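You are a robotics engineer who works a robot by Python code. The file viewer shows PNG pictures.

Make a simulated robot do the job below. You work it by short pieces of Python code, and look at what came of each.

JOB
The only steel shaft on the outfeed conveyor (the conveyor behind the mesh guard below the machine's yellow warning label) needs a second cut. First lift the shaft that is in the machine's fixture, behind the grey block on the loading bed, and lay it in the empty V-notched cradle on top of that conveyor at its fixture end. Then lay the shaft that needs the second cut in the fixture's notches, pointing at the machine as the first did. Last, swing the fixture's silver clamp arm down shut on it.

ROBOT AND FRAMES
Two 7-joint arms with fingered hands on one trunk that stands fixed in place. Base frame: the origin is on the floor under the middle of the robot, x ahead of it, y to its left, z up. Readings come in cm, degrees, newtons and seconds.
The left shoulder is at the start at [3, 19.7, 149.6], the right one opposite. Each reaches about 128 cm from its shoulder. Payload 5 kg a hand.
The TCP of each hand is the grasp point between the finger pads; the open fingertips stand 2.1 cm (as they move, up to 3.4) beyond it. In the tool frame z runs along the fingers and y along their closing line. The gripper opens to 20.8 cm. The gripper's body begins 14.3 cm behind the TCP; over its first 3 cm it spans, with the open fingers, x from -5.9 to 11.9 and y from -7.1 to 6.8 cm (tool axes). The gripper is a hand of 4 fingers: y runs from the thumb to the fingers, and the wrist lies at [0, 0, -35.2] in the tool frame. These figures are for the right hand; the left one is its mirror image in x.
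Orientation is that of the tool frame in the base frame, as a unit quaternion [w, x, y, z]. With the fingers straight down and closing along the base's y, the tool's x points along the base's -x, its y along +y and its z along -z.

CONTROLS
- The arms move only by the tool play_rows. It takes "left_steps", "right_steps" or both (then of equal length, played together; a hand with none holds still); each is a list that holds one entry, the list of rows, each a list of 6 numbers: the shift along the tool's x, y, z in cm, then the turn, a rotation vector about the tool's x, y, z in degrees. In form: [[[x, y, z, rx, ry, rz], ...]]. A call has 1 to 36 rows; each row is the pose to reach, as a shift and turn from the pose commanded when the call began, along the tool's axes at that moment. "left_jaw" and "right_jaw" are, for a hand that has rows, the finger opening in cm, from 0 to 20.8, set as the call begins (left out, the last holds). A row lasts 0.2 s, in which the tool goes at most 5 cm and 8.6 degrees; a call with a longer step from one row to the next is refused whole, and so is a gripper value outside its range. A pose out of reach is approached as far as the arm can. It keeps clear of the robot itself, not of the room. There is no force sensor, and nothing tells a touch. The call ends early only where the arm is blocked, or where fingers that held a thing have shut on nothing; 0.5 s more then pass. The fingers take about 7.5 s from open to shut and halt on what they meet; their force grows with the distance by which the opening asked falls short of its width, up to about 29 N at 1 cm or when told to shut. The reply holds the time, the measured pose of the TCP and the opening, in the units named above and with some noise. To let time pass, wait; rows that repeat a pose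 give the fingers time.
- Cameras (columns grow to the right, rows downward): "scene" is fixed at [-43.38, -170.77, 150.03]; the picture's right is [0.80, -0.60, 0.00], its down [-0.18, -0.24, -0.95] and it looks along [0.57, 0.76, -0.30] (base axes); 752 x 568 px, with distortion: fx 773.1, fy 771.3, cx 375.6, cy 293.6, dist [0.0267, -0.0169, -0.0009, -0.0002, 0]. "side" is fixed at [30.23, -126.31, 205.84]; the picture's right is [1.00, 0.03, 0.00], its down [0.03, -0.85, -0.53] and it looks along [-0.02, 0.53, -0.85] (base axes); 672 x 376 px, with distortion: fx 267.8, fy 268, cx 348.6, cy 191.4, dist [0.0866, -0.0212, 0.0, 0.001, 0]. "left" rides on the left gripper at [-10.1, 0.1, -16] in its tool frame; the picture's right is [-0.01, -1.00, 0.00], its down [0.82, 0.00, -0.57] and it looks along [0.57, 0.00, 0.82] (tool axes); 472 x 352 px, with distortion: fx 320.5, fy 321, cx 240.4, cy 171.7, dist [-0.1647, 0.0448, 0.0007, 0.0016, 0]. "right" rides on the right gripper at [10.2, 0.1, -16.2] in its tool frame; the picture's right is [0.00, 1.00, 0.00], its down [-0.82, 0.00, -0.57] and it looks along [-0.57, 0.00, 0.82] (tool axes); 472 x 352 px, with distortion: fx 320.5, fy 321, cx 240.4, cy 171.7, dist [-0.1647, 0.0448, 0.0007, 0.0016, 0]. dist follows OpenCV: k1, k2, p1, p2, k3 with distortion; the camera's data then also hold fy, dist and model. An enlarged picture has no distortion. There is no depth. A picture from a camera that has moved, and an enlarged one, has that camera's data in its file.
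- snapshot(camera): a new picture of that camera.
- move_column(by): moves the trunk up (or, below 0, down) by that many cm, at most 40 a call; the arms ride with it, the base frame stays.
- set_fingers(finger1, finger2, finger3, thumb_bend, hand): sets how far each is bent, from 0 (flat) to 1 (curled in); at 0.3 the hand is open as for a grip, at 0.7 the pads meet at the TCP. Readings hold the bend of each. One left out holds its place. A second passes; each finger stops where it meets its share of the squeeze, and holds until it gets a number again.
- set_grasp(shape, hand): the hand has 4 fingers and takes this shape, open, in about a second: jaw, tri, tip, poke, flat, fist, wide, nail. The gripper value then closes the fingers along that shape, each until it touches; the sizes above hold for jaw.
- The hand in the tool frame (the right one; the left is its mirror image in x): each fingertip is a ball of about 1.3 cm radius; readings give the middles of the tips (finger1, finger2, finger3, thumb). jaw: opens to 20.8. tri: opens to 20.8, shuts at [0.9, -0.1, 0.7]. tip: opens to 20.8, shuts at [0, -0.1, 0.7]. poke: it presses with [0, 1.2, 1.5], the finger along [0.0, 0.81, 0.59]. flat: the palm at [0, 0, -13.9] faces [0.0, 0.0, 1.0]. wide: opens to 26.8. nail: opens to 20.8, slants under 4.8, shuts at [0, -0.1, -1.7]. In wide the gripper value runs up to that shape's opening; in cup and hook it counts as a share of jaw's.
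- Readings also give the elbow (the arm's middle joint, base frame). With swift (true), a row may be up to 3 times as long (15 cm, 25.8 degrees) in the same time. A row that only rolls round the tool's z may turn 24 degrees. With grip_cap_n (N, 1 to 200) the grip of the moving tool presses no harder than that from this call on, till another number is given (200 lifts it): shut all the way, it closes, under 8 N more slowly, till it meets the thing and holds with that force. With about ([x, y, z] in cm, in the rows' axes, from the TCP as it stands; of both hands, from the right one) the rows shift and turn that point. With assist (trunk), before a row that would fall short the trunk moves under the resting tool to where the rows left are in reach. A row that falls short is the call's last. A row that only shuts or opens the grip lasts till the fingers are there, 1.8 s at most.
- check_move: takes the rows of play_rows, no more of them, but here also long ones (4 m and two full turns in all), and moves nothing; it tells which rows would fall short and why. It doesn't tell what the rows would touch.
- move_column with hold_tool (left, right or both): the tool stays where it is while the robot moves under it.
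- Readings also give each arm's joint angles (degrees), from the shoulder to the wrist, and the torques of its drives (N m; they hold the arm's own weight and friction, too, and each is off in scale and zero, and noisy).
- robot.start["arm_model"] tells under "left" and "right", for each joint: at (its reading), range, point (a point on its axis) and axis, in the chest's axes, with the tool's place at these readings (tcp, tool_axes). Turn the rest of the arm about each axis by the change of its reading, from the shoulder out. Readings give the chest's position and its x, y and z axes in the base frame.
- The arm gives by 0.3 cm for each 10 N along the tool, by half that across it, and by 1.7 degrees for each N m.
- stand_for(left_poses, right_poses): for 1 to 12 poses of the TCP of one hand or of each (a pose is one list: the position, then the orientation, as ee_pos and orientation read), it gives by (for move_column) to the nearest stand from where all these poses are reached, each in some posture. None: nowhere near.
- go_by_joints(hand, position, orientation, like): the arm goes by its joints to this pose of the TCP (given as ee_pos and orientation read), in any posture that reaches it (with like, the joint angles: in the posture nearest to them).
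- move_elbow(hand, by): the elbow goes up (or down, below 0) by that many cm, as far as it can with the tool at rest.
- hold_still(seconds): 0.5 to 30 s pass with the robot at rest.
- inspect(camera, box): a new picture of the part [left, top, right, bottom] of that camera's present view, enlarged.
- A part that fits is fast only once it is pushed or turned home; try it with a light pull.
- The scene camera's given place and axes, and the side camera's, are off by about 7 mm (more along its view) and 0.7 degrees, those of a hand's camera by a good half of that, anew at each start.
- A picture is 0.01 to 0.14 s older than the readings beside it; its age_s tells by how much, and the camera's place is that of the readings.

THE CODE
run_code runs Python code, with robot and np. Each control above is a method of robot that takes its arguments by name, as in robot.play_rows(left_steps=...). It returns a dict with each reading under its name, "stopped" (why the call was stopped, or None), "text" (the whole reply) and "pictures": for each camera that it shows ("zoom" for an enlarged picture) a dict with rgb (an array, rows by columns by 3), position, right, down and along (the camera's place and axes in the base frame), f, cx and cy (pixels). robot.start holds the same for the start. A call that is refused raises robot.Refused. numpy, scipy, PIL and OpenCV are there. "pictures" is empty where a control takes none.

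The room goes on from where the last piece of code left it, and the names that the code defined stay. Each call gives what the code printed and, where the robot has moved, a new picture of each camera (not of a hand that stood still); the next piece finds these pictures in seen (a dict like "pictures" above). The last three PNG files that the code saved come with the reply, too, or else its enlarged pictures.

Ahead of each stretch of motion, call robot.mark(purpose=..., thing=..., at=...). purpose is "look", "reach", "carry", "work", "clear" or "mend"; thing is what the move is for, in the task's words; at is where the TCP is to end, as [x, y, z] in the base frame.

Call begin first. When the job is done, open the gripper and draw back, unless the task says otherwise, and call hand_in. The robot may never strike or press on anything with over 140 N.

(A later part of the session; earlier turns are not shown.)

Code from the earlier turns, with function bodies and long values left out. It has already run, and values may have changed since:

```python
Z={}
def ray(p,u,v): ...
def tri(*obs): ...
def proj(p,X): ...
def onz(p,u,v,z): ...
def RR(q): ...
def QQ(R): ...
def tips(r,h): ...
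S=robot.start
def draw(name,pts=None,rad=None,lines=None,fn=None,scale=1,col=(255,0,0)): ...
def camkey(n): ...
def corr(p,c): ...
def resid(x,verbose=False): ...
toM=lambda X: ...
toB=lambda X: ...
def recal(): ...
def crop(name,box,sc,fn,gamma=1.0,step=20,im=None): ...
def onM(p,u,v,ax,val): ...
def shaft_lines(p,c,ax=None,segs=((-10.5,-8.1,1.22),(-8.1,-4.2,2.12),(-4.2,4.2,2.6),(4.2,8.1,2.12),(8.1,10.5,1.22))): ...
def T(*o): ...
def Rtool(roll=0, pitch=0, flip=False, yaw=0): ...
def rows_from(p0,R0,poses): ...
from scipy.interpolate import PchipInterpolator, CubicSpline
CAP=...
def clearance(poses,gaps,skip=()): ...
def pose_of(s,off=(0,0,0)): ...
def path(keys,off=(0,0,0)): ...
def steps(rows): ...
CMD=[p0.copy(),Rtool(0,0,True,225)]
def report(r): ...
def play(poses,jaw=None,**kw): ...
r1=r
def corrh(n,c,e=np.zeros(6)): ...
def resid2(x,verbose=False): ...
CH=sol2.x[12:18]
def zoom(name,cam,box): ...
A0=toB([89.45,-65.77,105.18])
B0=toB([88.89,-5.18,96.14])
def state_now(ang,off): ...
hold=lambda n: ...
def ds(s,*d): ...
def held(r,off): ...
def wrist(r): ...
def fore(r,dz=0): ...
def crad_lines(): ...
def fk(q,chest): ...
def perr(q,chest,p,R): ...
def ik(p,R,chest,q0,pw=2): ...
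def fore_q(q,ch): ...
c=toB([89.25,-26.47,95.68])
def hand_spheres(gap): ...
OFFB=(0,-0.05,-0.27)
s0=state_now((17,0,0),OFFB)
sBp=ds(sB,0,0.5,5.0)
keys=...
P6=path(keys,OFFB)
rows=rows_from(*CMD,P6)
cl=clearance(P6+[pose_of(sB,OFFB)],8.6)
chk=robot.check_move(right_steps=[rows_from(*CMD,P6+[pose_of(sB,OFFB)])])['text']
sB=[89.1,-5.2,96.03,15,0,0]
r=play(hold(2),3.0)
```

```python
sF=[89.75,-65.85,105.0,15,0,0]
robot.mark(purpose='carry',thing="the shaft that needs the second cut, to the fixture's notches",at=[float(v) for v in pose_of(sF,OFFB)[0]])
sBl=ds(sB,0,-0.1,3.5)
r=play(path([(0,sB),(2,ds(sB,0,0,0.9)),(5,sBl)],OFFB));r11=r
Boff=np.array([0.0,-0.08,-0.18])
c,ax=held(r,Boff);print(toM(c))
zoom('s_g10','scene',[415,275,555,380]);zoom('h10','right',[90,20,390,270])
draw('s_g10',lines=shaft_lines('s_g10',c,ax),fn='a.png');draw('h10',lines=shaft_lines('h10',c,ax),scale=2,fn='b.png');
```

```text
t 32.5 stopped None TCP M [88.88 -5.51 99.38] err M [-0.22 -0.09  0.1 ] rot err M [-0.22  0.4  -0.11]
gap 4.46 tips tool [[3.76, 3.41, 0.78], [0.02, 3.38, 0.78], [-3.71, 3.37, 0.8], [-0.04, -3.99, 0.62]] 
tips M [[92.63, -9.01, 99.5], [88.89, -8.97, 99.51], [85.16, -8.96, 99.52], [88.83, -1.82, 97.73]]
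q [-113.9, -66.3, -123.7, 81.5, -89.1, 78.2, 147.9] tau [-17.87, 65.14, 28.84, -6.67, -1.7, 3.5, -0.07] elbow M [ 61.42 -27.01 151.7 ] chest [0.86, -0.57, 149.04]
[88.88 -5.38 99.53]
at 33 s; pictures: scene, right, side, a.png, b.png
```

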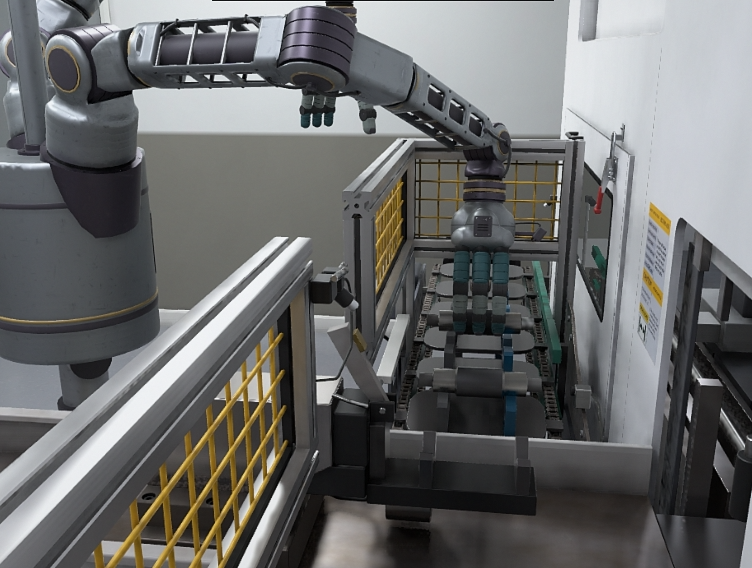

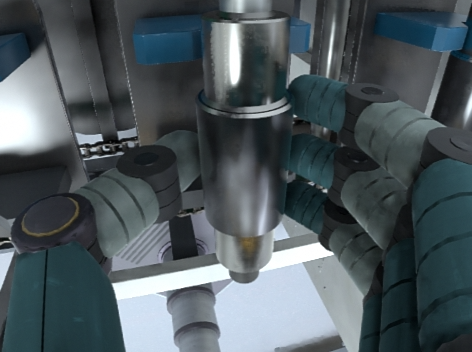

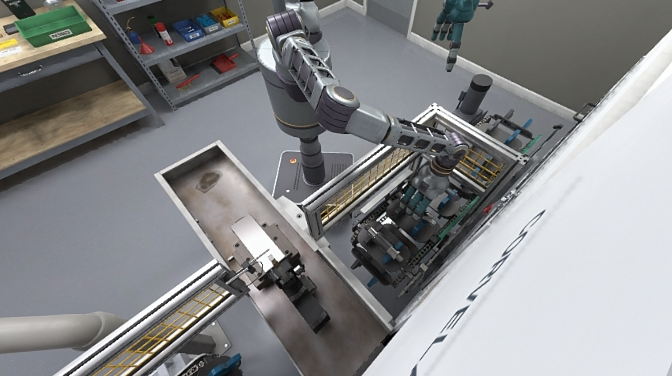

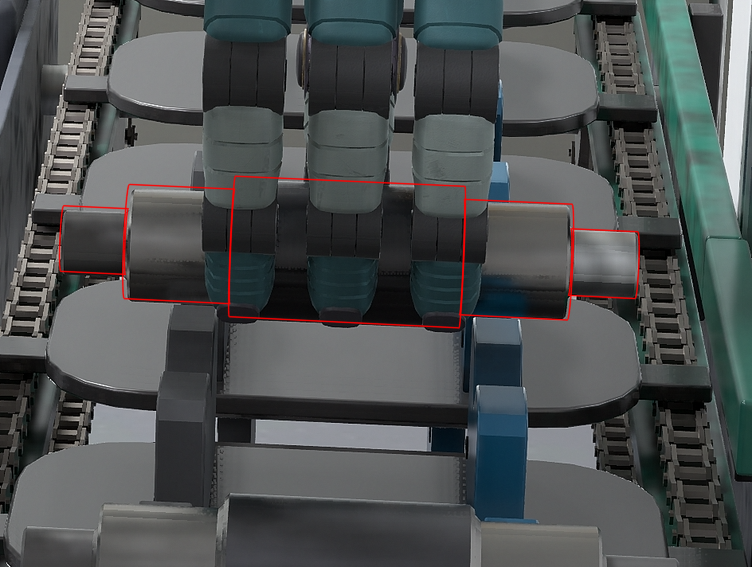

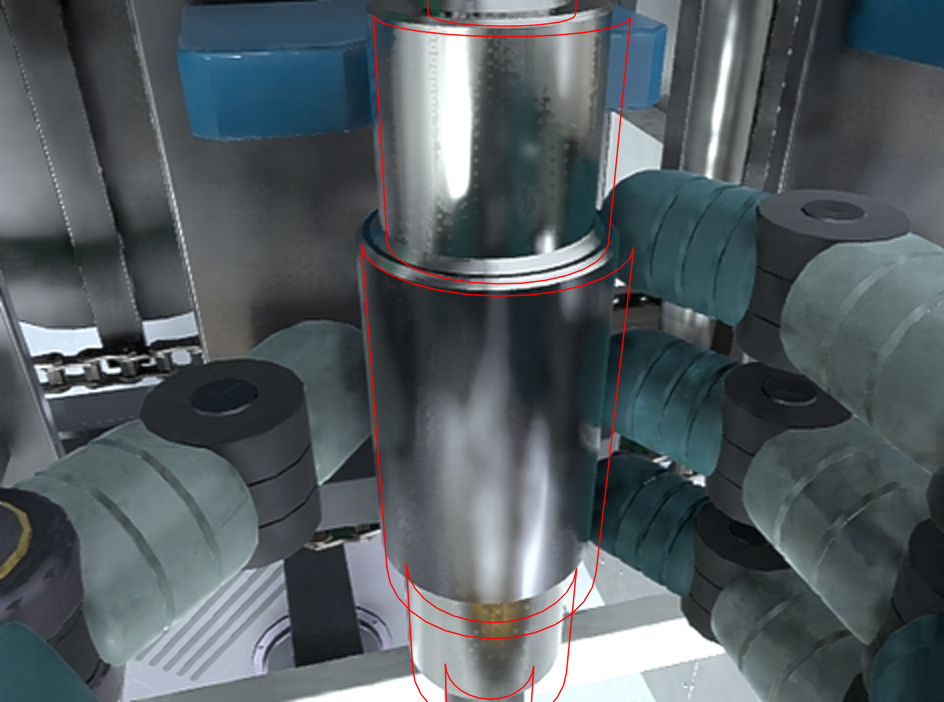

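```python
sFp=[90.9,-66.0,109.2,15,0,0]
keys=[(0,sBl),(3,[89.2,-7.5,103.5,15,0,0]),(7,[89.6,-18,108.5,15,0,0]),(15,[90.7,-46,112.3,15,0,0]),(20,[90.9,-61.5,111.6,15,0,0]),(24,sFp)]
P7=path(keys,OFFB);rows=rows_from(*CMD,P7);print(steps(rows))
cl=clearance(P7,4.6,skip=('B',));print(cl)
chk=robot.check_move(right_steps=[rows_from(*CMD,P7+[pose_of(sF,OFFB)])])['text'];print(chk)
assert chk.startswith('every')
r=play(P7);r12=r
Boff=np.array([0.0,-0.27,-0.12])
c,ax=held(r,Boff);print(toM(c))
zoom('s_g11','scene',[370,360,590,520]);zoom('h11','right',[90,20,390,270]);zoom('d_g11','side',[265,275,350,345])
draw('s_g11',lines=shaft_lines('s_g11',c,ax),fn='a.png');draw('h11',lines=shaft_lines('h11',c,ax),scale=2,fn='b.png');draw('d_g11',lines=shaft_lines('d_g11',c,ax),scale=2,fn='c.png');
```

```text
(np.float64(3.74), np.float64(0.0), 24)
{'guardR': (8.5, 0), 'guardFar': (3.5, 0), 'guardL': (13.7, 23), 'sensblk': (9.8, 23), 'wall': (6.0, 18), 'grey': (9.0, 22), 'brk': (6.5, 20), 'rod': (10.9, 22), 'sens': (9.5, 23), 'cable': (9.7, 23), 'clamp': (7.1, 20), 'A': (9.0, 9)}
every row is in reach
right fingertips at the last pose, as now bent (base frame): [[16.8, -115.1, 105.0], [14.2, -112.4, 105.0], [11.6, -109.8, 105.0], [19.2, -107.4, 103.3]]
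t 37.8 stopped None TCP M [ 90.76 -66.11 108.96] err M [-0.14  0.01  0.01] rot err M [-0.02  0.27  0.16]
gap 4.45 tips tool [[3.76, 3.41, 0.78], [0.02, 3.38, 0.78], [-3.71, 3.37, 0.8], [-0.04, -3.99, 0.62]] 
tips M [[94.53, -69.59, 109.07], [90.79, -69.57, 109.08], [87.06, -69.58, 109.08], [90.7, -62.41, 107.33]]
q [-81.4, -61.5, -115.8, 51.1, -80.0, 72.5, 87.0] tau [-2.63, 81.04, 20.97, -16.03, -3.32, -0.11, 0.0] elbow M [ 47.79 -47.59 154.27] chest [0.39, -0.85, 149.02]
[ 90.76 -65.82 109.01]
at 38 s; pictures: scene, right, side, a.png, b.png, c.png
```

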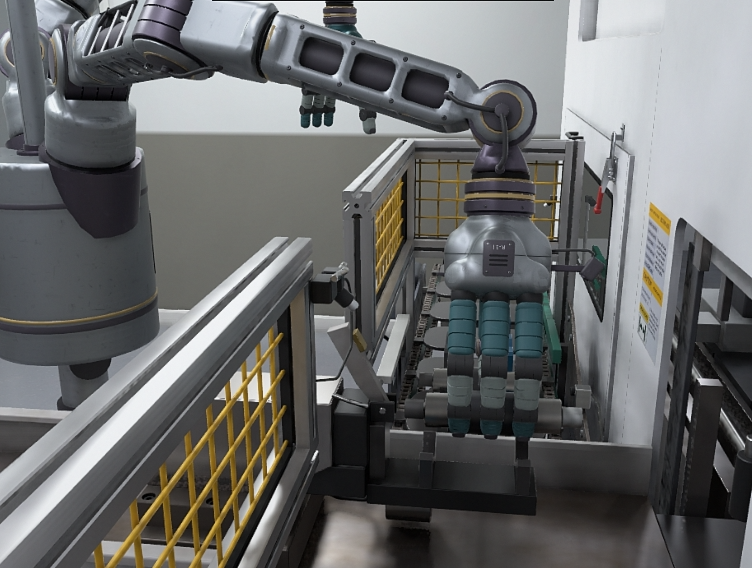

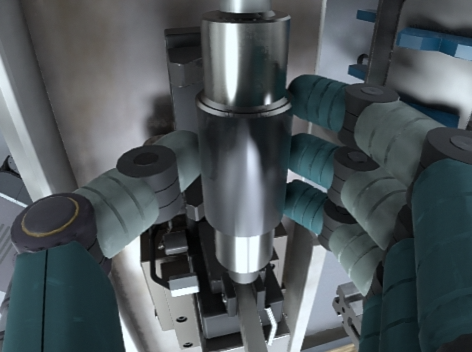

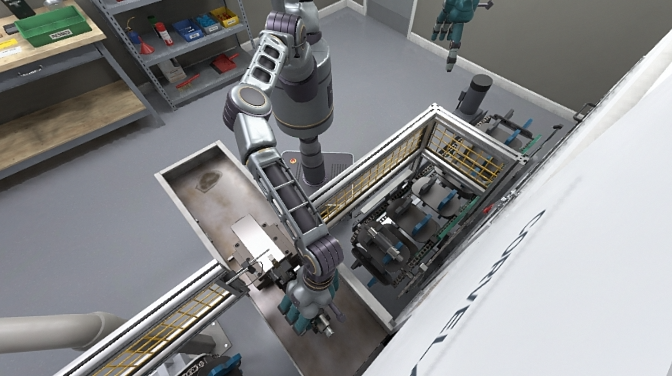

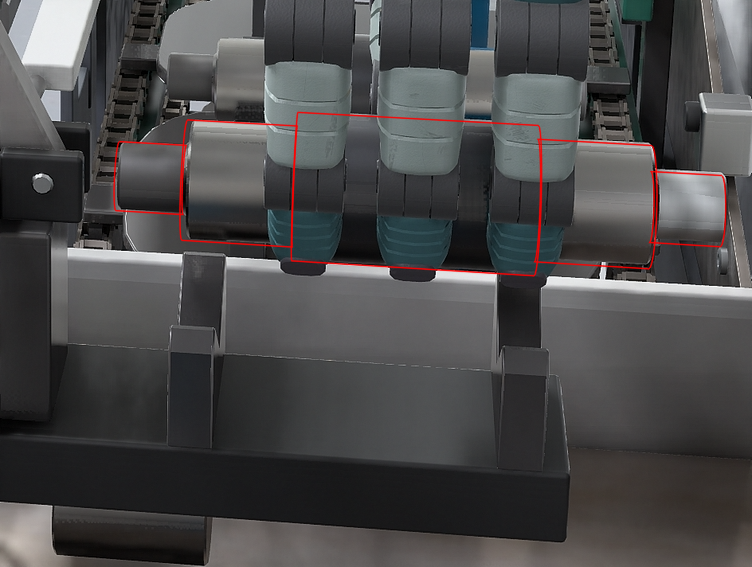

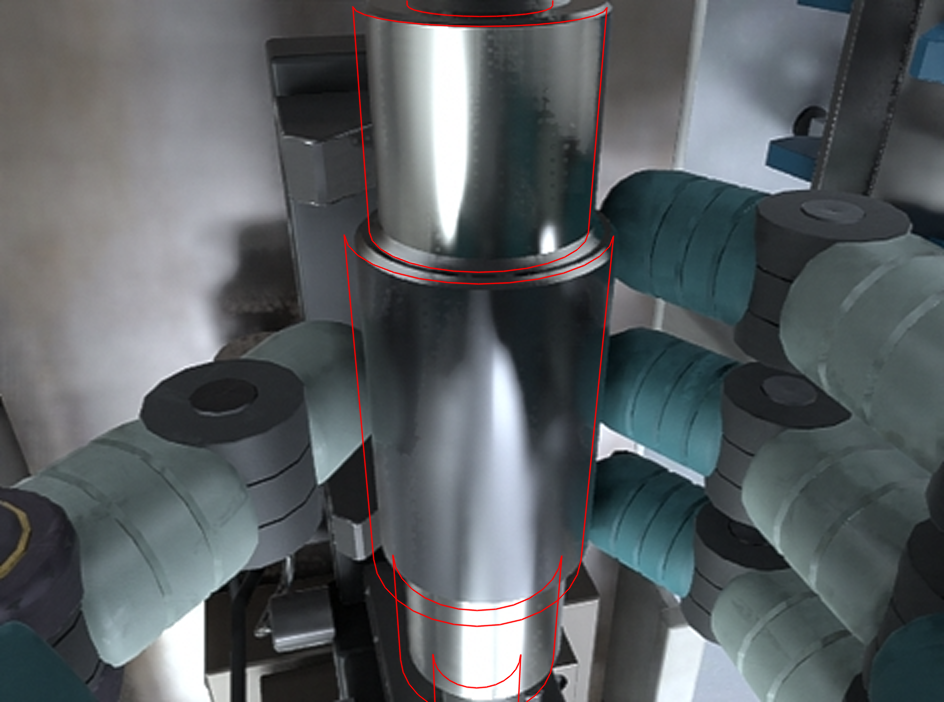

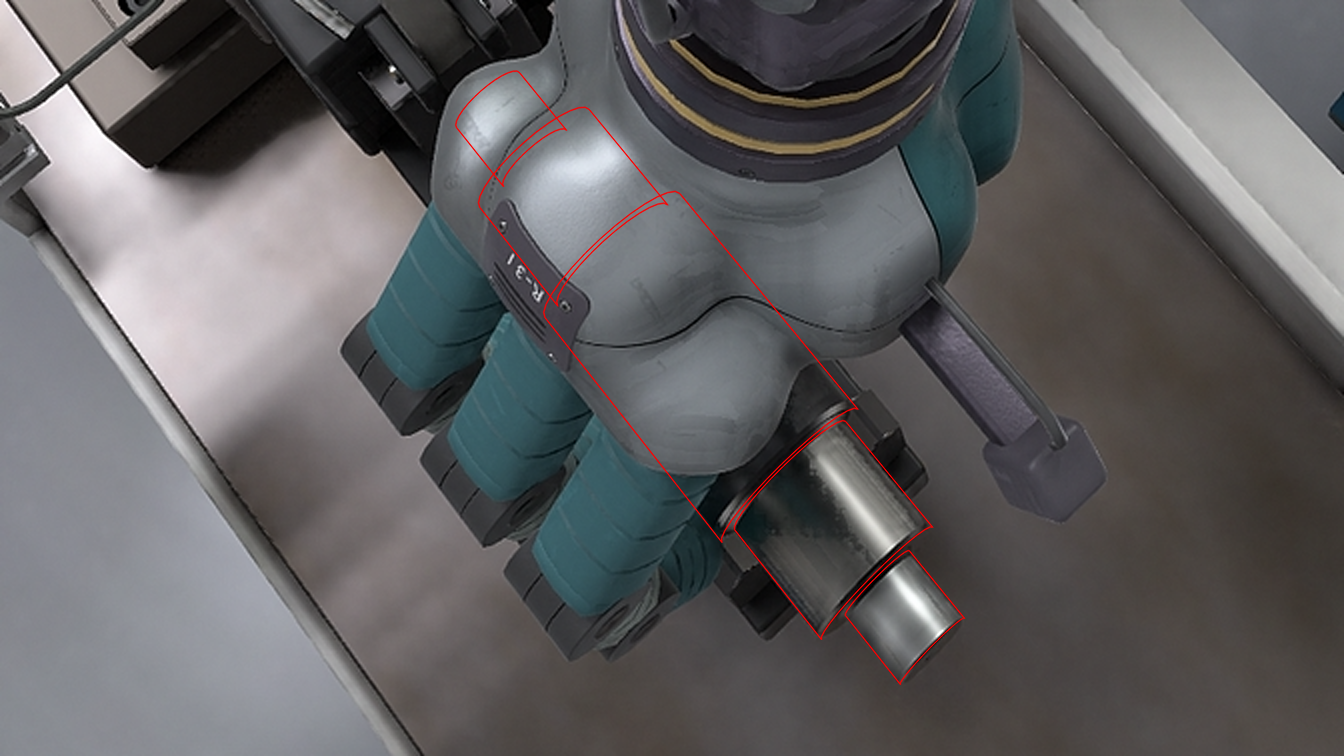

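```python
sF=ds(sFp,-1.35,0.05,-3.9)
keys=[(0,sFp),(2,ds(sFp,-0.4,0.03,-1.4)),(4,ds(sFp,-1.05,0.05,-2.55)),(6,ds(sFp,-1.35,0.05,-3.4)),(8,sF)]
r=play(path(keys,OFFB));r13=r
c,ax=held(r,Boff);print(toM(c))
zoom('s_g12','scene',[370,380,580,520]);zoom('h12','right',[90,20,390,270]);zoom('d_g12','side',[265,275,350,345])
draw('s_g12',lines=shaft_lines('s_g12',A0),fn='a.png');draw('d_g12',lines=shaft_lines('d_g12',A0),scale=2,fn='c.png');
```

```text
t 40.3 stopped None TCP M [ 89.44 -66.11 105.27] err M [-0.11 -0.04  0.22] rot err M [-0.08  0.12  0.18]
gap 4.45 tips tool [[3.76, 3.41, 0.78], [0.02, 3.38, 0.78], [-3.71, 3.37, 0.8], [-0.04, -3.99, 0.62]] 
tips M [[93.21, -69.59, 105.4], [89.47, -69.57, 105.4], [85.74, -69.58, 105.38], [89.39, -62.42, 103.63]]
q [-79.9, -63.0, -116.8, 54.3, -81.5, 69.5, 89.5] tau [-3.15, 78.35, 21.75, -15.11, -2.88, 0.07, -0.03] elbow M [ 46.95 -48.15 153.2 ] chest [0.38, -0.86, 149.02]
[ 89.44 -65.82 105.32]
at 40 s; pictures: scene, right, side, a.png, c.png
```

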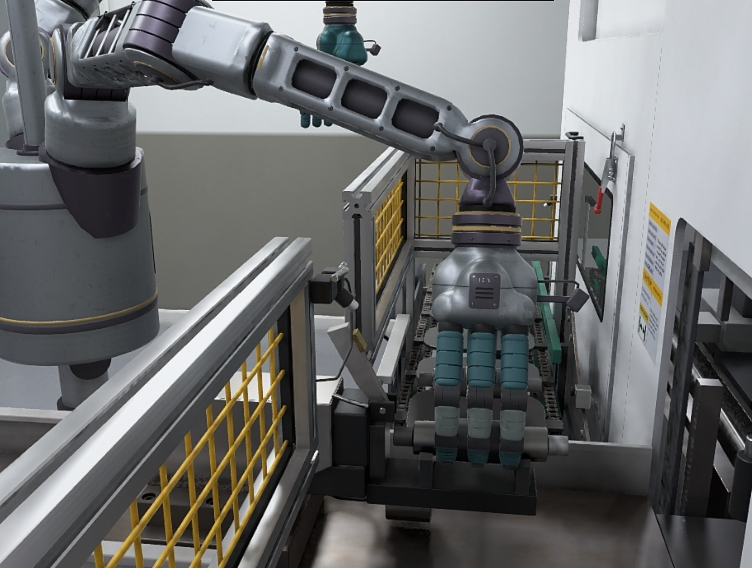

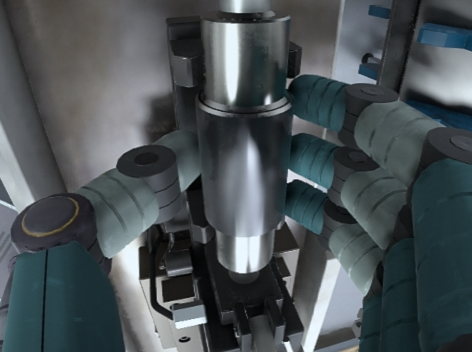

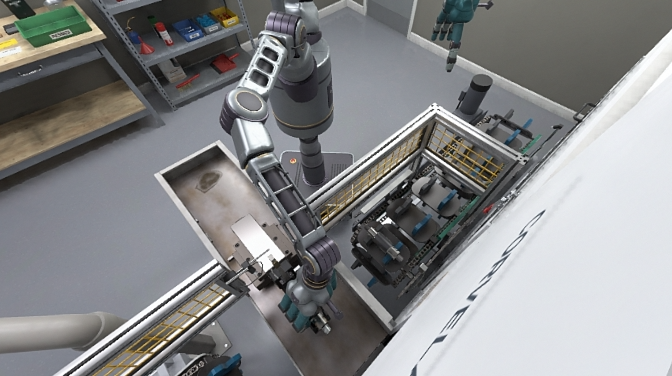

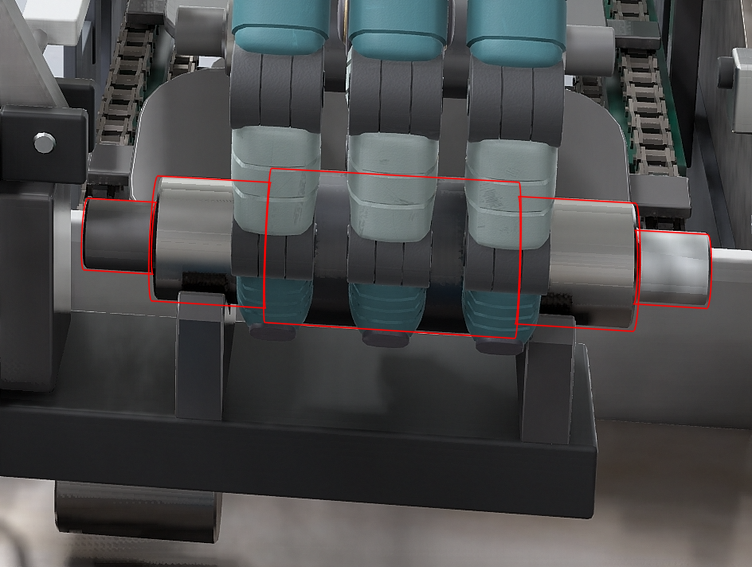

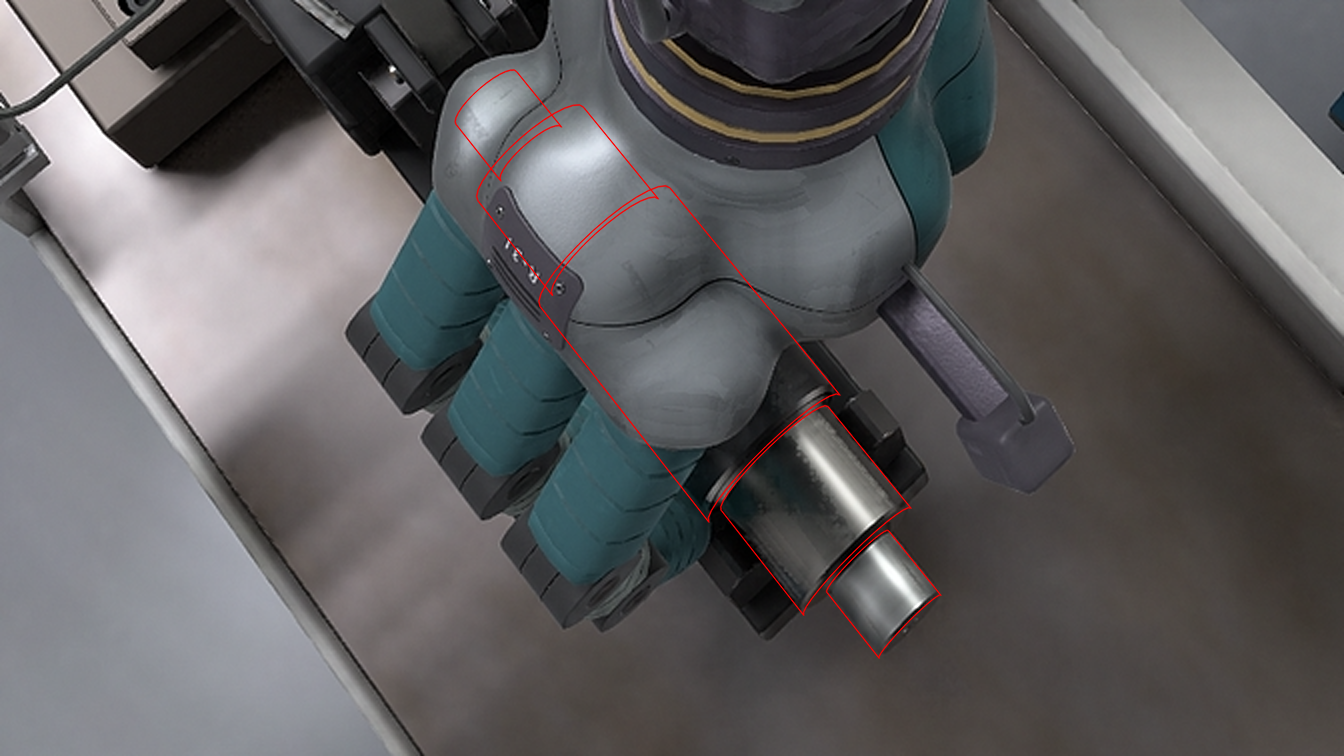

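```python
def ontool(n,u,v,r,x=0):
    o,d=ray(Z[n] if camkey(n) else corrh(n,CH),u,v);R=RR(r['right_orientation']);o=R.T@(o-np.array(r['right_ee_pos']));d=R.T@d
    return o+d*(x-o[0])/d[0]
print('open',ontool('s_rh',568,172,S),ontool('s_rh',615,362,S),ontool('s_rh',623,470,S))
print('8.5',ontool('h1',118,160,r1,1.7),ontool('h1',25,222,r1,2.1))
def thumb_pts(gap):
    t=(gap-8.5)/(20.8-8.5);tip=np.array([0,-gap/2-1.5,0.6])
    pip=(1-t)*ontool('h1',25,222,r1,2.1)+t*ontool('s_rh',568,172,S);dip=(1-t)*ontool('h1',118,160,r1,1.7)+t*ontool('s_rh',615,362,S)
    pip[0]=dip[0]=0
    return np.array([0,-5,-14.]),pip,dip,tip
_hs=hand_spheres
def hand_spheres(gap,tip=True):
    Sx=_hs(gap);Sx=list(np.delete(Sx,range(42,56),0))
    b,p,d,t=thumb_pts(gap)
    for s in np.linspace(0,1,6):Sx.append([*(b+(p-b)*s),2.05])
    Sx.append([*p,2.3])
    for s in np.linspace(0,1,5):Sx.append([*(p+(d-p)*s),1.7])
    Sx.append([*d,2.0])
    for s in np.linspace(0,1,4):Sx.append([*(d+(t-d)*s),1.55])
    return np.array(Sx)
CAP['B']=(np.array([80,-65.77,105.18]),np.array([98,-65.77,105.18]),2.58)
CAP['clamp']=(np.array([77.3,-65.8,109.9]),np.array([72.0,-65.8,118.5]),0.9);CAP['clamp2']=(np.array([78,-65.8,110.3]),np.array([73.2,-65.8,119.0]),1.0)
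TH=lambda gap:(0,-gap/2-1.5,0.6)
for roll in(26,30,34,38):
  for yaw in (80,90,100):
    out=[]
    for s in([68.4,-62.0,118.0],[68.4,-65.8,117.7],[70,-65.85,117.7],[72,-65.85,118],[74.7,-65.85,118.4]):
        cl=clearance([pose_of([*s,roll,0,yaw],TH(20.8))],20.8);out.append({k:cl[k][0] for k in('guardR','rod','sensblk','cable')})
    print(roll,yaw,{k:min(o[k] for o in out) for k in out[0]})
```

```text
open [ 0.   -9.36 -7.58] [  0.   -11.53  -2.5 ] [  0.   -11.73   0.56]
8.5 [ 1.7  -6.54 -2.62] [ 2.1  -8.63 -7.66]
26 80 {'guardR': 0.3, 'rod': 0.4, 'sensblk': 5.0, 'cable': 1.2}
26 90 {'guardR': -0.8, 'rod': 0.8, 'sensblk': 5.1, 'cable': 1.2}
26 100 {'guardR': -1.9, 'rod': 1.2, 'sensblk': 5.1, 'cable': 1.2}
30 80 {'guardR': -0.5, 'rod': 0.9, 'sensblk': 5.2, 'cable': 1.2}
30 90 {'guardR': -1.2, 'rod': 1.3, 'sensblk': 5.3, 'cable': 1.2}
30 100 {'guardR': -2.0, 'rod': 1.8, 'sensblk': 5.3, 'cable': 1.2}
34 80 {'guardR': -0.8, 'rod': 1.5, 'sensblk': 5.4, 'cable': 1.2}
34 90 {'guardR': -1.3, 'rod': 1.9, 'sensblk': 5.5, 'cable': 1.2}
34 100 {'guardR': -2.0, 'rod': 2.4, 'sensblk': 5.6, 'cable': 1.2}
38 80 {'guardR': -0.8, 'rod': 2.0, 'sensblk': 5.6, 'cable': 1.2}
38 90 {'guardR': -1.3, 'rod': 2.5, 'sensblk': 5.7, 'cable': 1.2}
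38 100 {'guardR': -2.0, 'rod': 2.9, 'sensblk': 5.8, 'cable': 1.2}
at 40 s; pictures: none, as the robot has not moved
```

```python
res=[]
for roll in(28,32,36):
  for pitch in(-6,-10,-14):
    for yaw in (70,80,90):
        out=[]
        for i,s in enumerate(([74,-61.8,119.5],[71,-61.9,119.2],[68.8,-62.8,118.6],[68.2,-65.8,117.7],[70,-65.85,117.6],[72,-65.85,117.8],[74.7,-65.85,118.2])):
            cl=clearance([pose_of([*s,roll,pitch,yaw],TH(20.8))],20.8);o={k:cl[k][0] for k in('guardR','rod','sens','cable','B','clamp')}
            if i>3:o['clamp']=9
            out.append(o)
        print(roll,pitch,yaw,{k:min(o[k] for o in out) for k in out[0]})
zoom('s_cab','scene',[290,270,400,400]);print([toM(tri(('s_clamp',a,b),('d_sens',c,d))[0]) for a,b,c,d in((320,175,432,172),(262,298,352,243),(180,306,283,252))],[tri(('s_clamp',a,b),('d_sens',c,d))[1] for a,b,c,d in((320,175,432,172),(262,298,352,243),(180,306,283,252))])
```

```text
28 -6 70 {'guardR': 3.3, 'rod': 0.3, 'sens': 4.9, 'cable': 1.2, 'B': 9.3, 'clamp': 1.0}
28 -6 80 {'guardR': 2.3, 'rod': 0.7, 'sens': 4.9, 'cable': 1.2, 'B': 6.4, 'clamp': 1.0}
28 -6 90 {'guardR': 1.3, 'rod': 1.1, 'sens': 5.0, 'cable': 1.2, 'B': 4.5, 'clamp': 1.0}
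28 -10 70 {'guardR': 4.4, 'rod': 0.2, 'sens': 4.9, 'cable': 1.2, 'B': 8.2, 'clamp': 0.8}
28 -10 80 {'guardR': 3.5, 'rod': 0.8, 'sens': 4.9, 'cable': 1.2, 'B': 5.1, 'clamp': 0.8}
28 -10 90 {'guardR': 2.6, 'rod': 1.2, 'sens': 5.0, 'cable': 1.2, 'B': 3.0, 'clamp': 0.8}
28 -14 70 {'guardR': 5.6, 'rod': 0.2, 'sens': 4.9, 'cable': 1.2, 'B': 7.1, 'clamp': 0.6}
28 -14 80 {'guardR': 4.8, 'rod': 0.8, 'sens': 4.9, 'cable': 1.2, 'B': 4.0, 'clamp': 0.6}
28 -14 90 {'guardR': 3.7, 'rod': 1.2, 'sens': 5.0, 'cable': 1.2, 'B': 1.5, 'clamp': 0.6}
32 -6 70 {'guardR': 2.6, 'rod': 0.8, 'sens': 5.1, 'cable': 1.2, 'B': 9.7, 'clamp': 1.0}
32 -6 80 {'guardR': 1.8, 'rod': 1.2, 'sens': 5.1, 'cable': 1.2, 'B': 6.5, 'clamp': 1.0}
32 -6 90 {'guardR': 1.1, 'rod': 1.7, 'sens': 5.2, 'cable': 1.2, 'B': 4.3, 'clamp': 1.0}
32 -10 70 {'guardR': 3.8, 'rod': 0.8, 'sens': 5.1, 'cable': 1.2, 'B': 8.6, 'clamp': 0.8}
32 -10 80 {'guardR': 3.1, 'rod': 1.3, 'sens': 5.1, 'cable': 1.2, 'B': 5.4, 'clamp': 0.8}
32 -10 90 {'guardR': 2.3, 'rod': 1.8, 'sens': 5.2, 'cable': 1.2, 'B': 2.8, 'clamp': 0.8}
32 -14 70 {'guardR': 5.1, 'rod': 0.8, 'sens': 5.1, 'cable': 1.2, 'B': 7.6, 'clamp': 0.6}
32 -14 80 {'guardR': 4.4, 'rod': 1.3, 'sens': 5.1, 'cable': 1.2, 'B': 4.4, 'clamp': 0.6}
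32 -14 90 {'guardR': 3.4, 'rod': 1.7, 'sens': 5.2, 'cable': 1.2, 'B': 1.4, 'clamp': 0.6}
36 -6 70 {'guardR': 2.1, 'rod': 1.3, 'sens': 5.3, 'cable': 1.2, 'B': 9.9, 'clamp': 1.1}
36 -6 80 {'guardR': 1.6, 'rod': 1.8, 'sens': 5.3, 'cable': 1.2, 'B': 6.7, 'clamp': 1.1}
36 -6 90 {'guardR': 0.9, 'rod': 2.2, 'sens': 5.4, 'cable': 1.2, 'B': 4.2, 'clamp': 1.1}
36 -10 70 {'guardR': 3.4, 'rod': 1.4, 'sens': 5.3, 'cable': 1.2, 'B': 9.0, 'clamp': 0.9}
36 -10 80 {'guardR': 2.9, 'rod': 1.8, 'sens': 5.3, 'cable': 1.2, 'B': 5.6, 'clamp': 0.9}
36 -10 90 {'guardR': 2.1, 'rod': 2.3, 'sens': 5.4, 'cable': 1.2, 'B': 2.8, 'clamp': 0.9}
36 -14 70 {'guardR': 4.8, 'rod': 1.4, 'sens': 5.3, 'cable': 1.2, 'B': 8.1, 'clamp': 0.7}
36 -14 80 {'guardR': 4.0, 'rod': 1.8, 'sens': 5.3, 'cable': 1.2, 'B': 4.8, 'clamp': 0.7}
36 -14 90 {'guardR': 3.2, 'rod': 2.2, 'sens': 5.4, 'cable': 1.2, 'B': 1.5, 'clamp': 0.7}
[array([ 74.52, -70.73, 118.66]), array([ 73.97, -75.93, 117.07]), array([ 72.33, -78.7 , 117.98])] [[0.18, 0.18], [0.02, 0.02], [0.05, 0.05]]
at 40 s; pictures: 119_zoom.png
```

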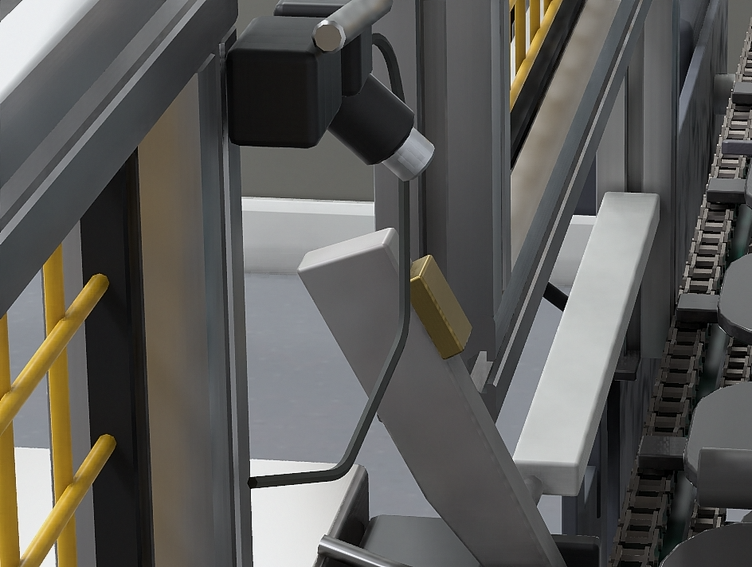

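```python
CAP['cable']=(np.array([74.6,-69.0,126]),np.array([74.6,-70.0,118.5]),0.4)
TO=TH(20.8)
s0=state_now((15,0,0),TO);print(np.array(s0))
def tcpstate(s,off): p,R=pose_of(s,off);return [*toM(p),*s[3:]]
t0=state_now((15,0,0),(0,0,0))
k_th=[(14,[74.0,-60.6,119.8,33,-9,72]),(17,[70.0,-61.5,119.2,35,-10,80]),(19,[68.4,-62.8,118.5,35,-10,80]),(22,[68.2,-65.8,117.6,35,-10,80])]
keys=[(0,t0),(3,ds(t0,-0.1,1.3,5.5)),(6,[88.3,-63.8,115.0,19,-2,16])]+[(t,tcpstate(s,TO)) for t,s in k_th]
for k in keys:print(k[0],np.array(k[1]))
P8=path(keys);rows=rows_from(*CMD,P8);print(steps(rows))
for rate in(2.4,3.2):
    gaps=[min(20.8,8.6+rate*0.2*(i+1)) for i in range(len(P8))]
    print(clearance(P8,gaps))
print(robot.check_move(right_steps=[rows])['text'])
H=np.array([77.75,109.4])
def ball(phi,rho,off=3.04):
    a=np.radians(phi);c=H+rho*np.array([np.cos(a),np.sin(a)])+off*np.array([-np.sin(a),np.cos(a)]);return [c[0],-65.85,c[1]]
for phi,rho in((118,10.9),(105,9.6),(90,9),(70,9),(45,9),(20,8.8),(0,8.7)):print(phi,np.array(ball(phi,rho)))
for g in(20.8,14,12):
  for roll,pitch in((35,0),(30,5),(25,5)):
    e=pose_of([*ball(0,8.7),roll,pitch,80],TH(g));cl=clearance([e],g)
    print(g,roll,pitch,cl['wall'],cl['B'],robot.check_move(right_steps=[rows_from(*CMD,P8+[e])])['text'][:60])
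```

```text
[ 89.55 -54.73 101.39  15.     0.     0.  ]
0 [ 89.55 -66.07 105.05  15.     0.     0.  ]
3 [ 89.45 -64.77 110.55  15.     0.     0.  ]
6 [ 88.3 -63.8 115.   19.   -2.   16. ]
14 [ 85.27 -64.33 120.81  33.    -9.    72.  ]
17 [ 81.65 -64.02 119.2   35.   -10.    80.  ]
19 [ 80.05 -65.32 118.5   35.   -10.    80.  ]
22 [ 79.85 -68.32 117.6   35.   -10.    80.  ]
(np.float64(2.35), np.float64(8.32), 22)
{'guardR': (2.6, 18), 'guardFar': (52.7, 16), 'guardL': (8.9, 21), 'sensblk': (6.0, 21), 'wall': (7.4, 0), 'grey': (4.8, 21), 'brk': (5.7, 2), 'rod': (1.7, 21), 'sens': (7.0, 21), 'cable': (4.9, 21), 'clamp': (0.2, 20), 'A': (28.0, 0), 'B': (1.6, 0), 'clamp2': (0.9, 21)}
{'guardR': (2.6, 18), 'guardFar': (52.7, 16), 'guardL': (9.1, 21), 'sensblk': (6.0, 21), 'wall': (7.4, 0), 'grey': (4.8, 21), 'brk': (5.8, 2), 'rod': (1.8, 21), 'sens': (7.0, 21), 'cable': (5.1, 21), 'clamp': (0.8, 21), 'A': (28.0, 0), 'B': (1.7, 0), 'clamp2': (1.6, 21)}
every row is in reach
right fingertips at the last pose, as now bent (base frame): [[11.9, -106.1, 114.8], [9.4, -107.8, 117.0], [6.9, -109.4, 119.2], [5.7, -101.5, 117.4]]
118 [ 69.95 -65.85 117.6 ]
105 [ 72.33 -65.85 117.89]
90 [ 74.71 -65.85 118.4 ]
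70 [ 77.97 -65.85 118.9 ]
45 [ 81.96 -65.85 117.91]
20 [ 84.98 -65.85 115.27]
0 [ 86.45 -65.85 112.44]
20.8 35 0 (-1.8, 0) (3.1, 0) every row is in reach
right fingertips at the last pose, as 
20.8 30 5 (-1.7, 0) (3.1, 0) every row is in reach
right fingertips at the last pose, as 
20.8 25 5 (-1.7, 0) (3.1, 0) every row is in reach
right fingertips at the last pose, as 
14 35 0 (3.3, 0) (3.1, 0) every row is in reach
right fingertips at the last pose, as 
14 30 5 (3.8, 0) (3.1, 0) every row is in reach
right fingertips at the last pose, as 
14 25 5 (3.8, 0) (3.1, 0) every row is in reach
right fingertips at the last pose, as 
12 35 0 (4.6, 0) (3.1, 0) every row is in reach
right fingertips at the last pose, as 
12 30 5 (5.3, 0) (3.1, 0) every row is in reach
right fingertips at the last pose, as 
12 25 5 (5.3, 0) (3.1, 0) every row is in reach
right fingertips at the last pose, as
at 40 s; pictures: scene, side
```

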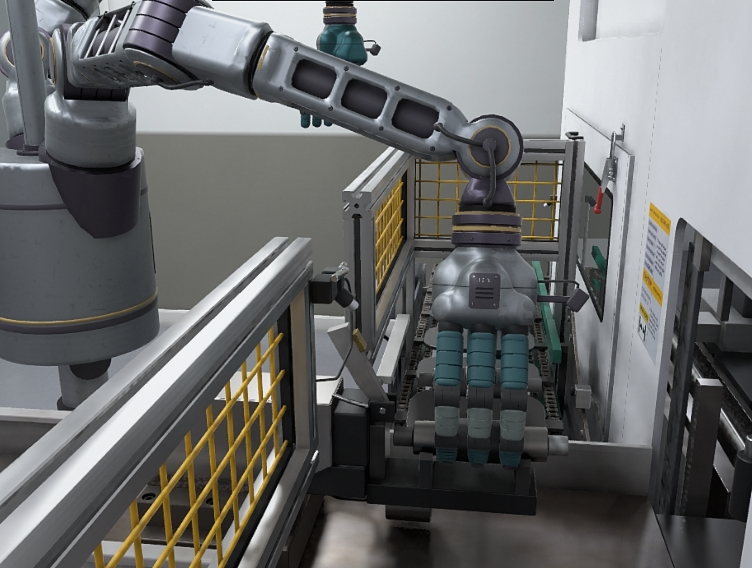

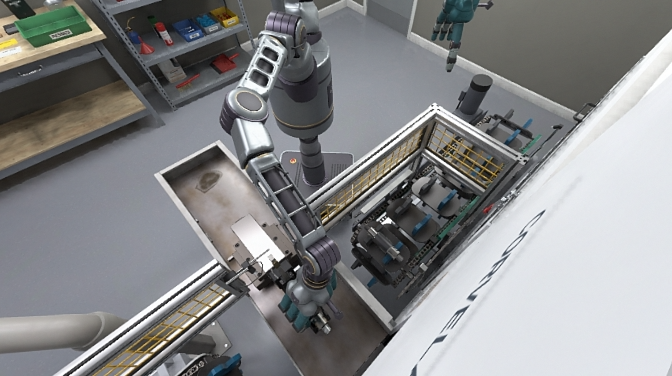

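```python
robot.mark(purpose='clear',thing="the second shaft, laid in the fixture's notches",at=[float(v) for v in CMD[0]])
r=play(hold(1),8.6)
assert r['right_finger_gap']>8.0
k_th=[(15,[74.0,-60.6,119.8,33,-9,72]),(18,[70.0,-61.5,119.2,35,-10,80]),(21,[68.3,-62.9,118.5,35,-10,80]),(24,[68.2,-65.7,117.6,35,-10,80])]
keys=[(0,t0),(3,ds(t0,-0.1,1.3,5.5)),(6,[88.3,-63.8,115.0,19,-2,15])]+[(t,tcpstate(s,TO)) for t,s in k_th]
P8=path(keys);print(steps(rows_from(*CMD,P8)))
robot.mark(purpose='reach',thing="the fixture's silver clamp arm",at=[float(v) for v in P8[-1][0]])
r=play(P8,20.8);r14=r;print(fore(r))
zoom('s_c1','scene',[280,230,480,440]);zoom('d_c1','side',[235,235,320,305]);zoom('h13','right',[0,60,260,300])
Tt=tips(r,'right')
draw('s_c1',Tt,1.5,fn='a.png');draw('d_c1',Tt,1.5,scale=1.5,fn='b.png');draw('h13',Tt,1.5,scale=2,fn='c.png');
```

```text
t 42.7 stopped None TCP M [ 89.37 -66.11 105.3 ] err M [-0.18 -0.04  0.25] rot err M [ 0.11 -0.05  0.2 ]
gap 8.5 tips tool [[3.69, 5.39, 0.85], [-0.04, 5.43, 0.79], [-3.67, 5.46, 0.95], [-0.02, -5.75, 0.54]] 
tips M [[93.08, -71.52, 105.87], [89.35, -71.56, 105.93], [85.72, -71.64, 105.78], [89.33, -60.69, 103.3]]
q [-80.1, -63.3, -116.8, 53.6, -81.4, 69.5, 89.0] tau [-3.22, 59.3, 15.4, -9.86, -1.42, 0.05, -0.08] elbow M [ 47.33 -48.27 152.84] chest [0.44, -0.47, 148.99]
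(np.float64(2.35), np.float64(7.44), 24)
t 48.0 stopped None TCP M [ 79.75 -68.19 117.68] err M [-0.09  0.03  0.08] rot err M [ 0.11  0.19 -0.27]
gap 20.76 tips tool [[3.69, 11.63, 0.92], [0.04, 11.67, 0.88], [-3.65, 11.72, 0.75], [0.0, -12.0, 0.59]] 
tips M [[91.49, -68.64, 114.25], [90.91, -71.51, 116.43], [90.34, -74.36, 118.7], [68.03, -65.58, 117.73]]
q [-76.5, -49.3, -121.3, 75.0, -90.7, 80.7, 28.3] tau [-1.55, 54.87, 15.55, -12.4, -2.68, 1.57, 0.05] elbow M [ 44.72 -47.5  164.21] chest [0.45, -0.43, 148.99]
{'guardR': 16.7, 'guardFar': 62.8}
at 48 s; pictures: scene, right, side, a.png, b.png, c.png
```

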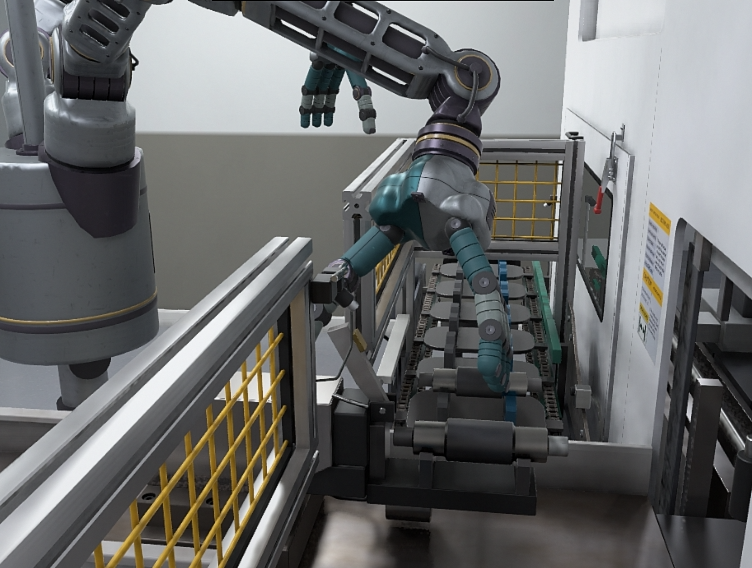

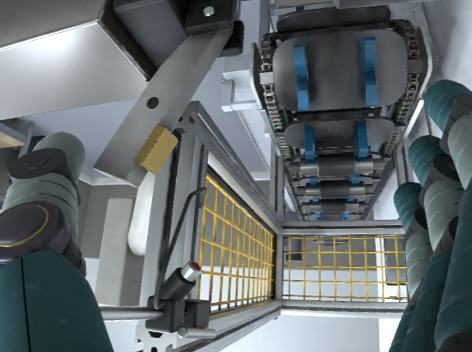

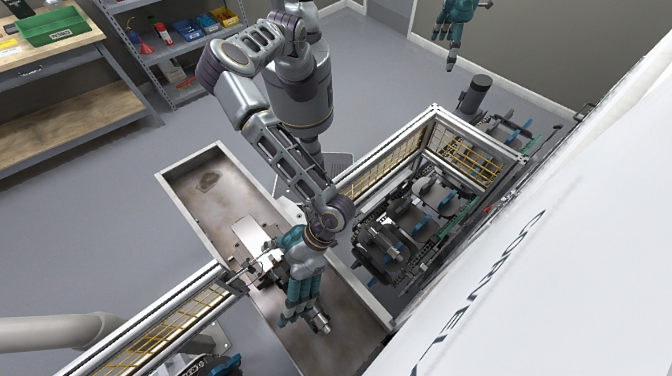

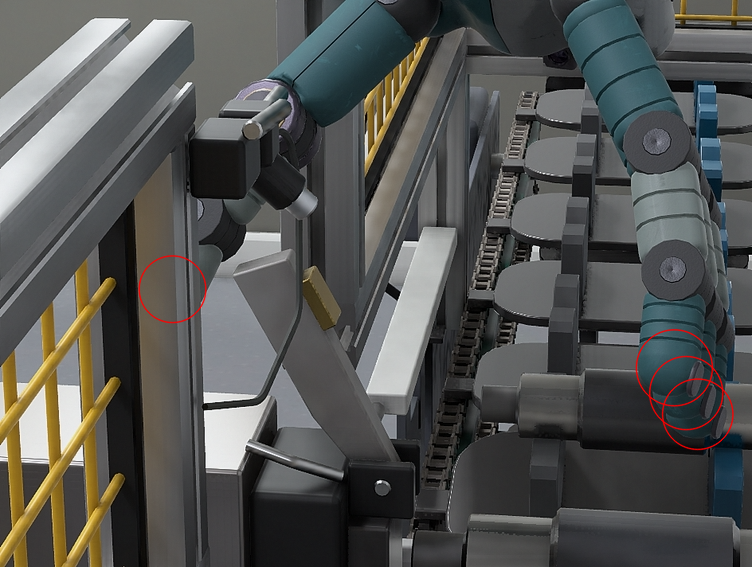

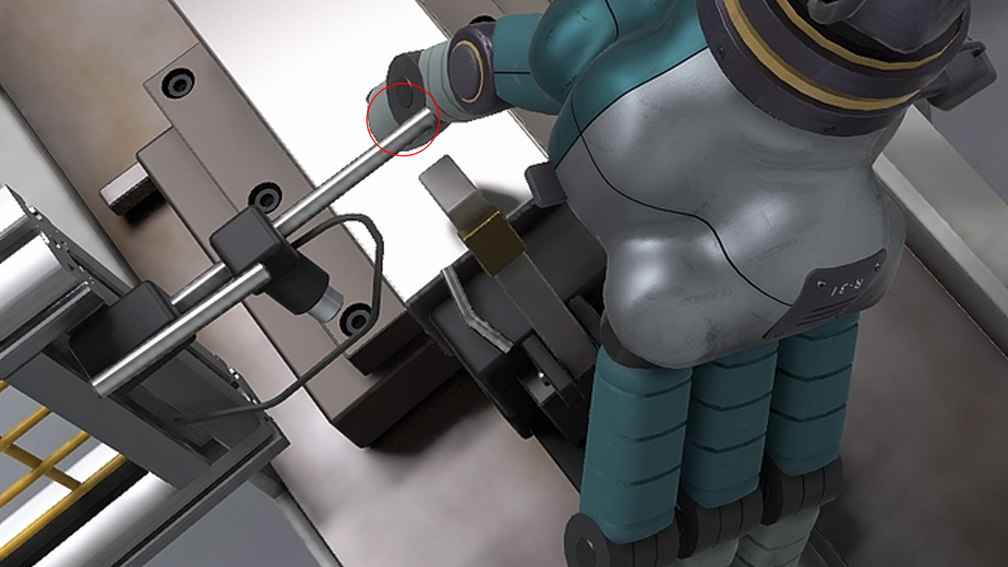

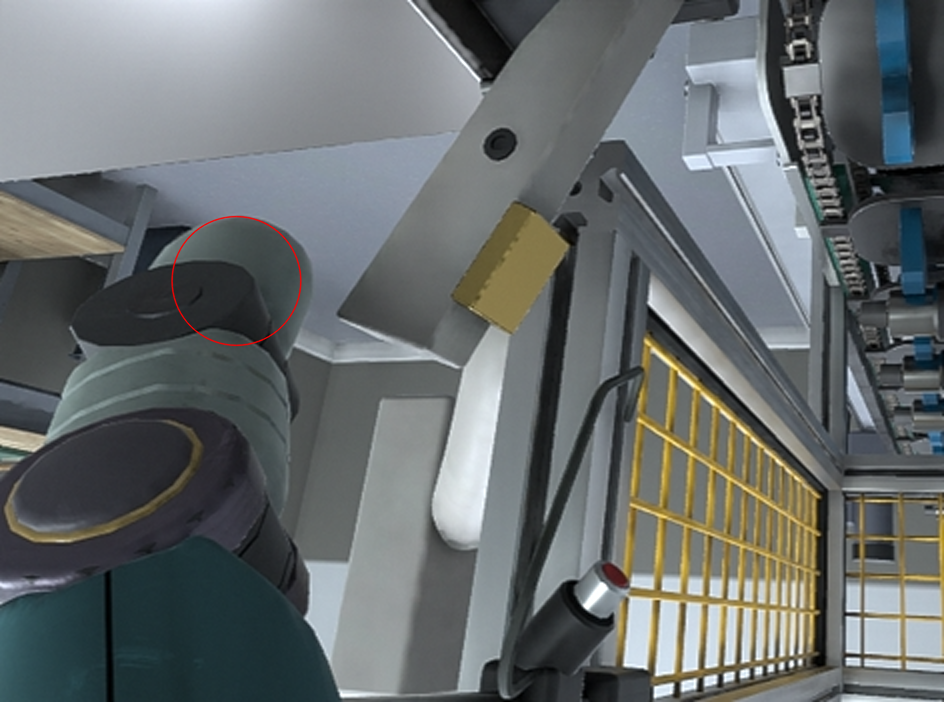

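```python
def vb(phi,rho,V=-65.88): b=ball(phi,rho);b[1]=V;return b
keys=[(0,[68.2,-65.7,117.6,35,-10,80]),(3,[69.9,-66.0,117.6,35,-10,80]),(6,[72.33,-66.0,117.8,35,-9,80]),(8,[74.7,-65.95,118.3,35,-7.5,80]),(11,[*vb(70,9.2),34,-4,80]),(15,[*vb(47,9.1),32,0,80])]
t=np.array([k[0] for k in keys],float);Y=np.array([k[1] for k in keys],float)
f=PchipInterpolator(np.r_[-1,t,t[-1]+1],np.vstack([Y[0],Y,Y[-1]]))
gaps=[max(13.0,20.8-2.7*0.2*i) for i in range(1,16)]
P9=[pose_of(f(i+1),TH(g)) for i,g in enumerate(gaps)]
rows=rows_from(*CMD,P9);print(steps(rows));cl=clearance(P9,gaps,skip=('clamp','clamp2'));print(cl)
chk=robot.check_move(right_steps=[rows])['text'];print(chk[:40])
assert chk.startswith('every') and min(v[0] for v in cl.values())>1.0
sE=[*vb(0,8.7),28,4,80]
robot.mark(purpose='work',thing="swing the fixture's silver clamp arm down shut",at=[float(v) for v in pose_of(sE,TH(13))[0]])
r=play(P9,13.0);r15=r;sM=keys[-1][1]
zoom('s_c2','scene',[340,290,580,490]);zoom('d_c2','side',[250,250,350,340])
Tt=tips(r,'right')
draw('s_c2',Tt,1.5,fn='a.png');draw('d_c2',Tt,1.5,scale=1.5,fn='b.png');
```

```text
(np.float64(1.07), np.float64(1.47), 15)
{'guardR': (3.5, 0), 'guardFar': (56.1, 7), 'guardL': (8.9, 5), 'sensblk': (5.4, 8), 'wall': (8.7, 14), 'grey': (4.8, 0), 'brk': (6.1, 7), 'rod': (1.6, 2), 'sens': (5.2, 8), 'cable': (2.1, 7), 'A': (32.6, 0), 'B': (5.5, 0)}
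every row is in reach
right fingertips a
t 53.7 stopped None TCP M [ 89.48 -66.74 119.45] err M [-0.13  0.    0.08] rot err M [-0.1   0.24  0.07]
gap 12.85 tips tool [[3.63, 7.69, 0.76], [0.05, 7.7, 0.88], [-3.68, 7.79, 0.78], [-0.06, -8.02, 0.44]] 
tips M [[97.67, -65.23, 117.58], [97.07, -68.29, 119.36], [96.52, -71.36, 121.4], [81.56, -65.85, 118.4]]
q [-79.9, -51.1, -118.3, 67.4, -91.9, 75.1, 23.3] tau [-3.57, 56.62, 16.69, -12.78, -2.67, 0.41, 0.03] elbow M [ 46.29 -46.64 162.83] chest [0.46, -0.44, 148.99]
at 54 s; pictures: scene, right, side, a.png, b.png
```

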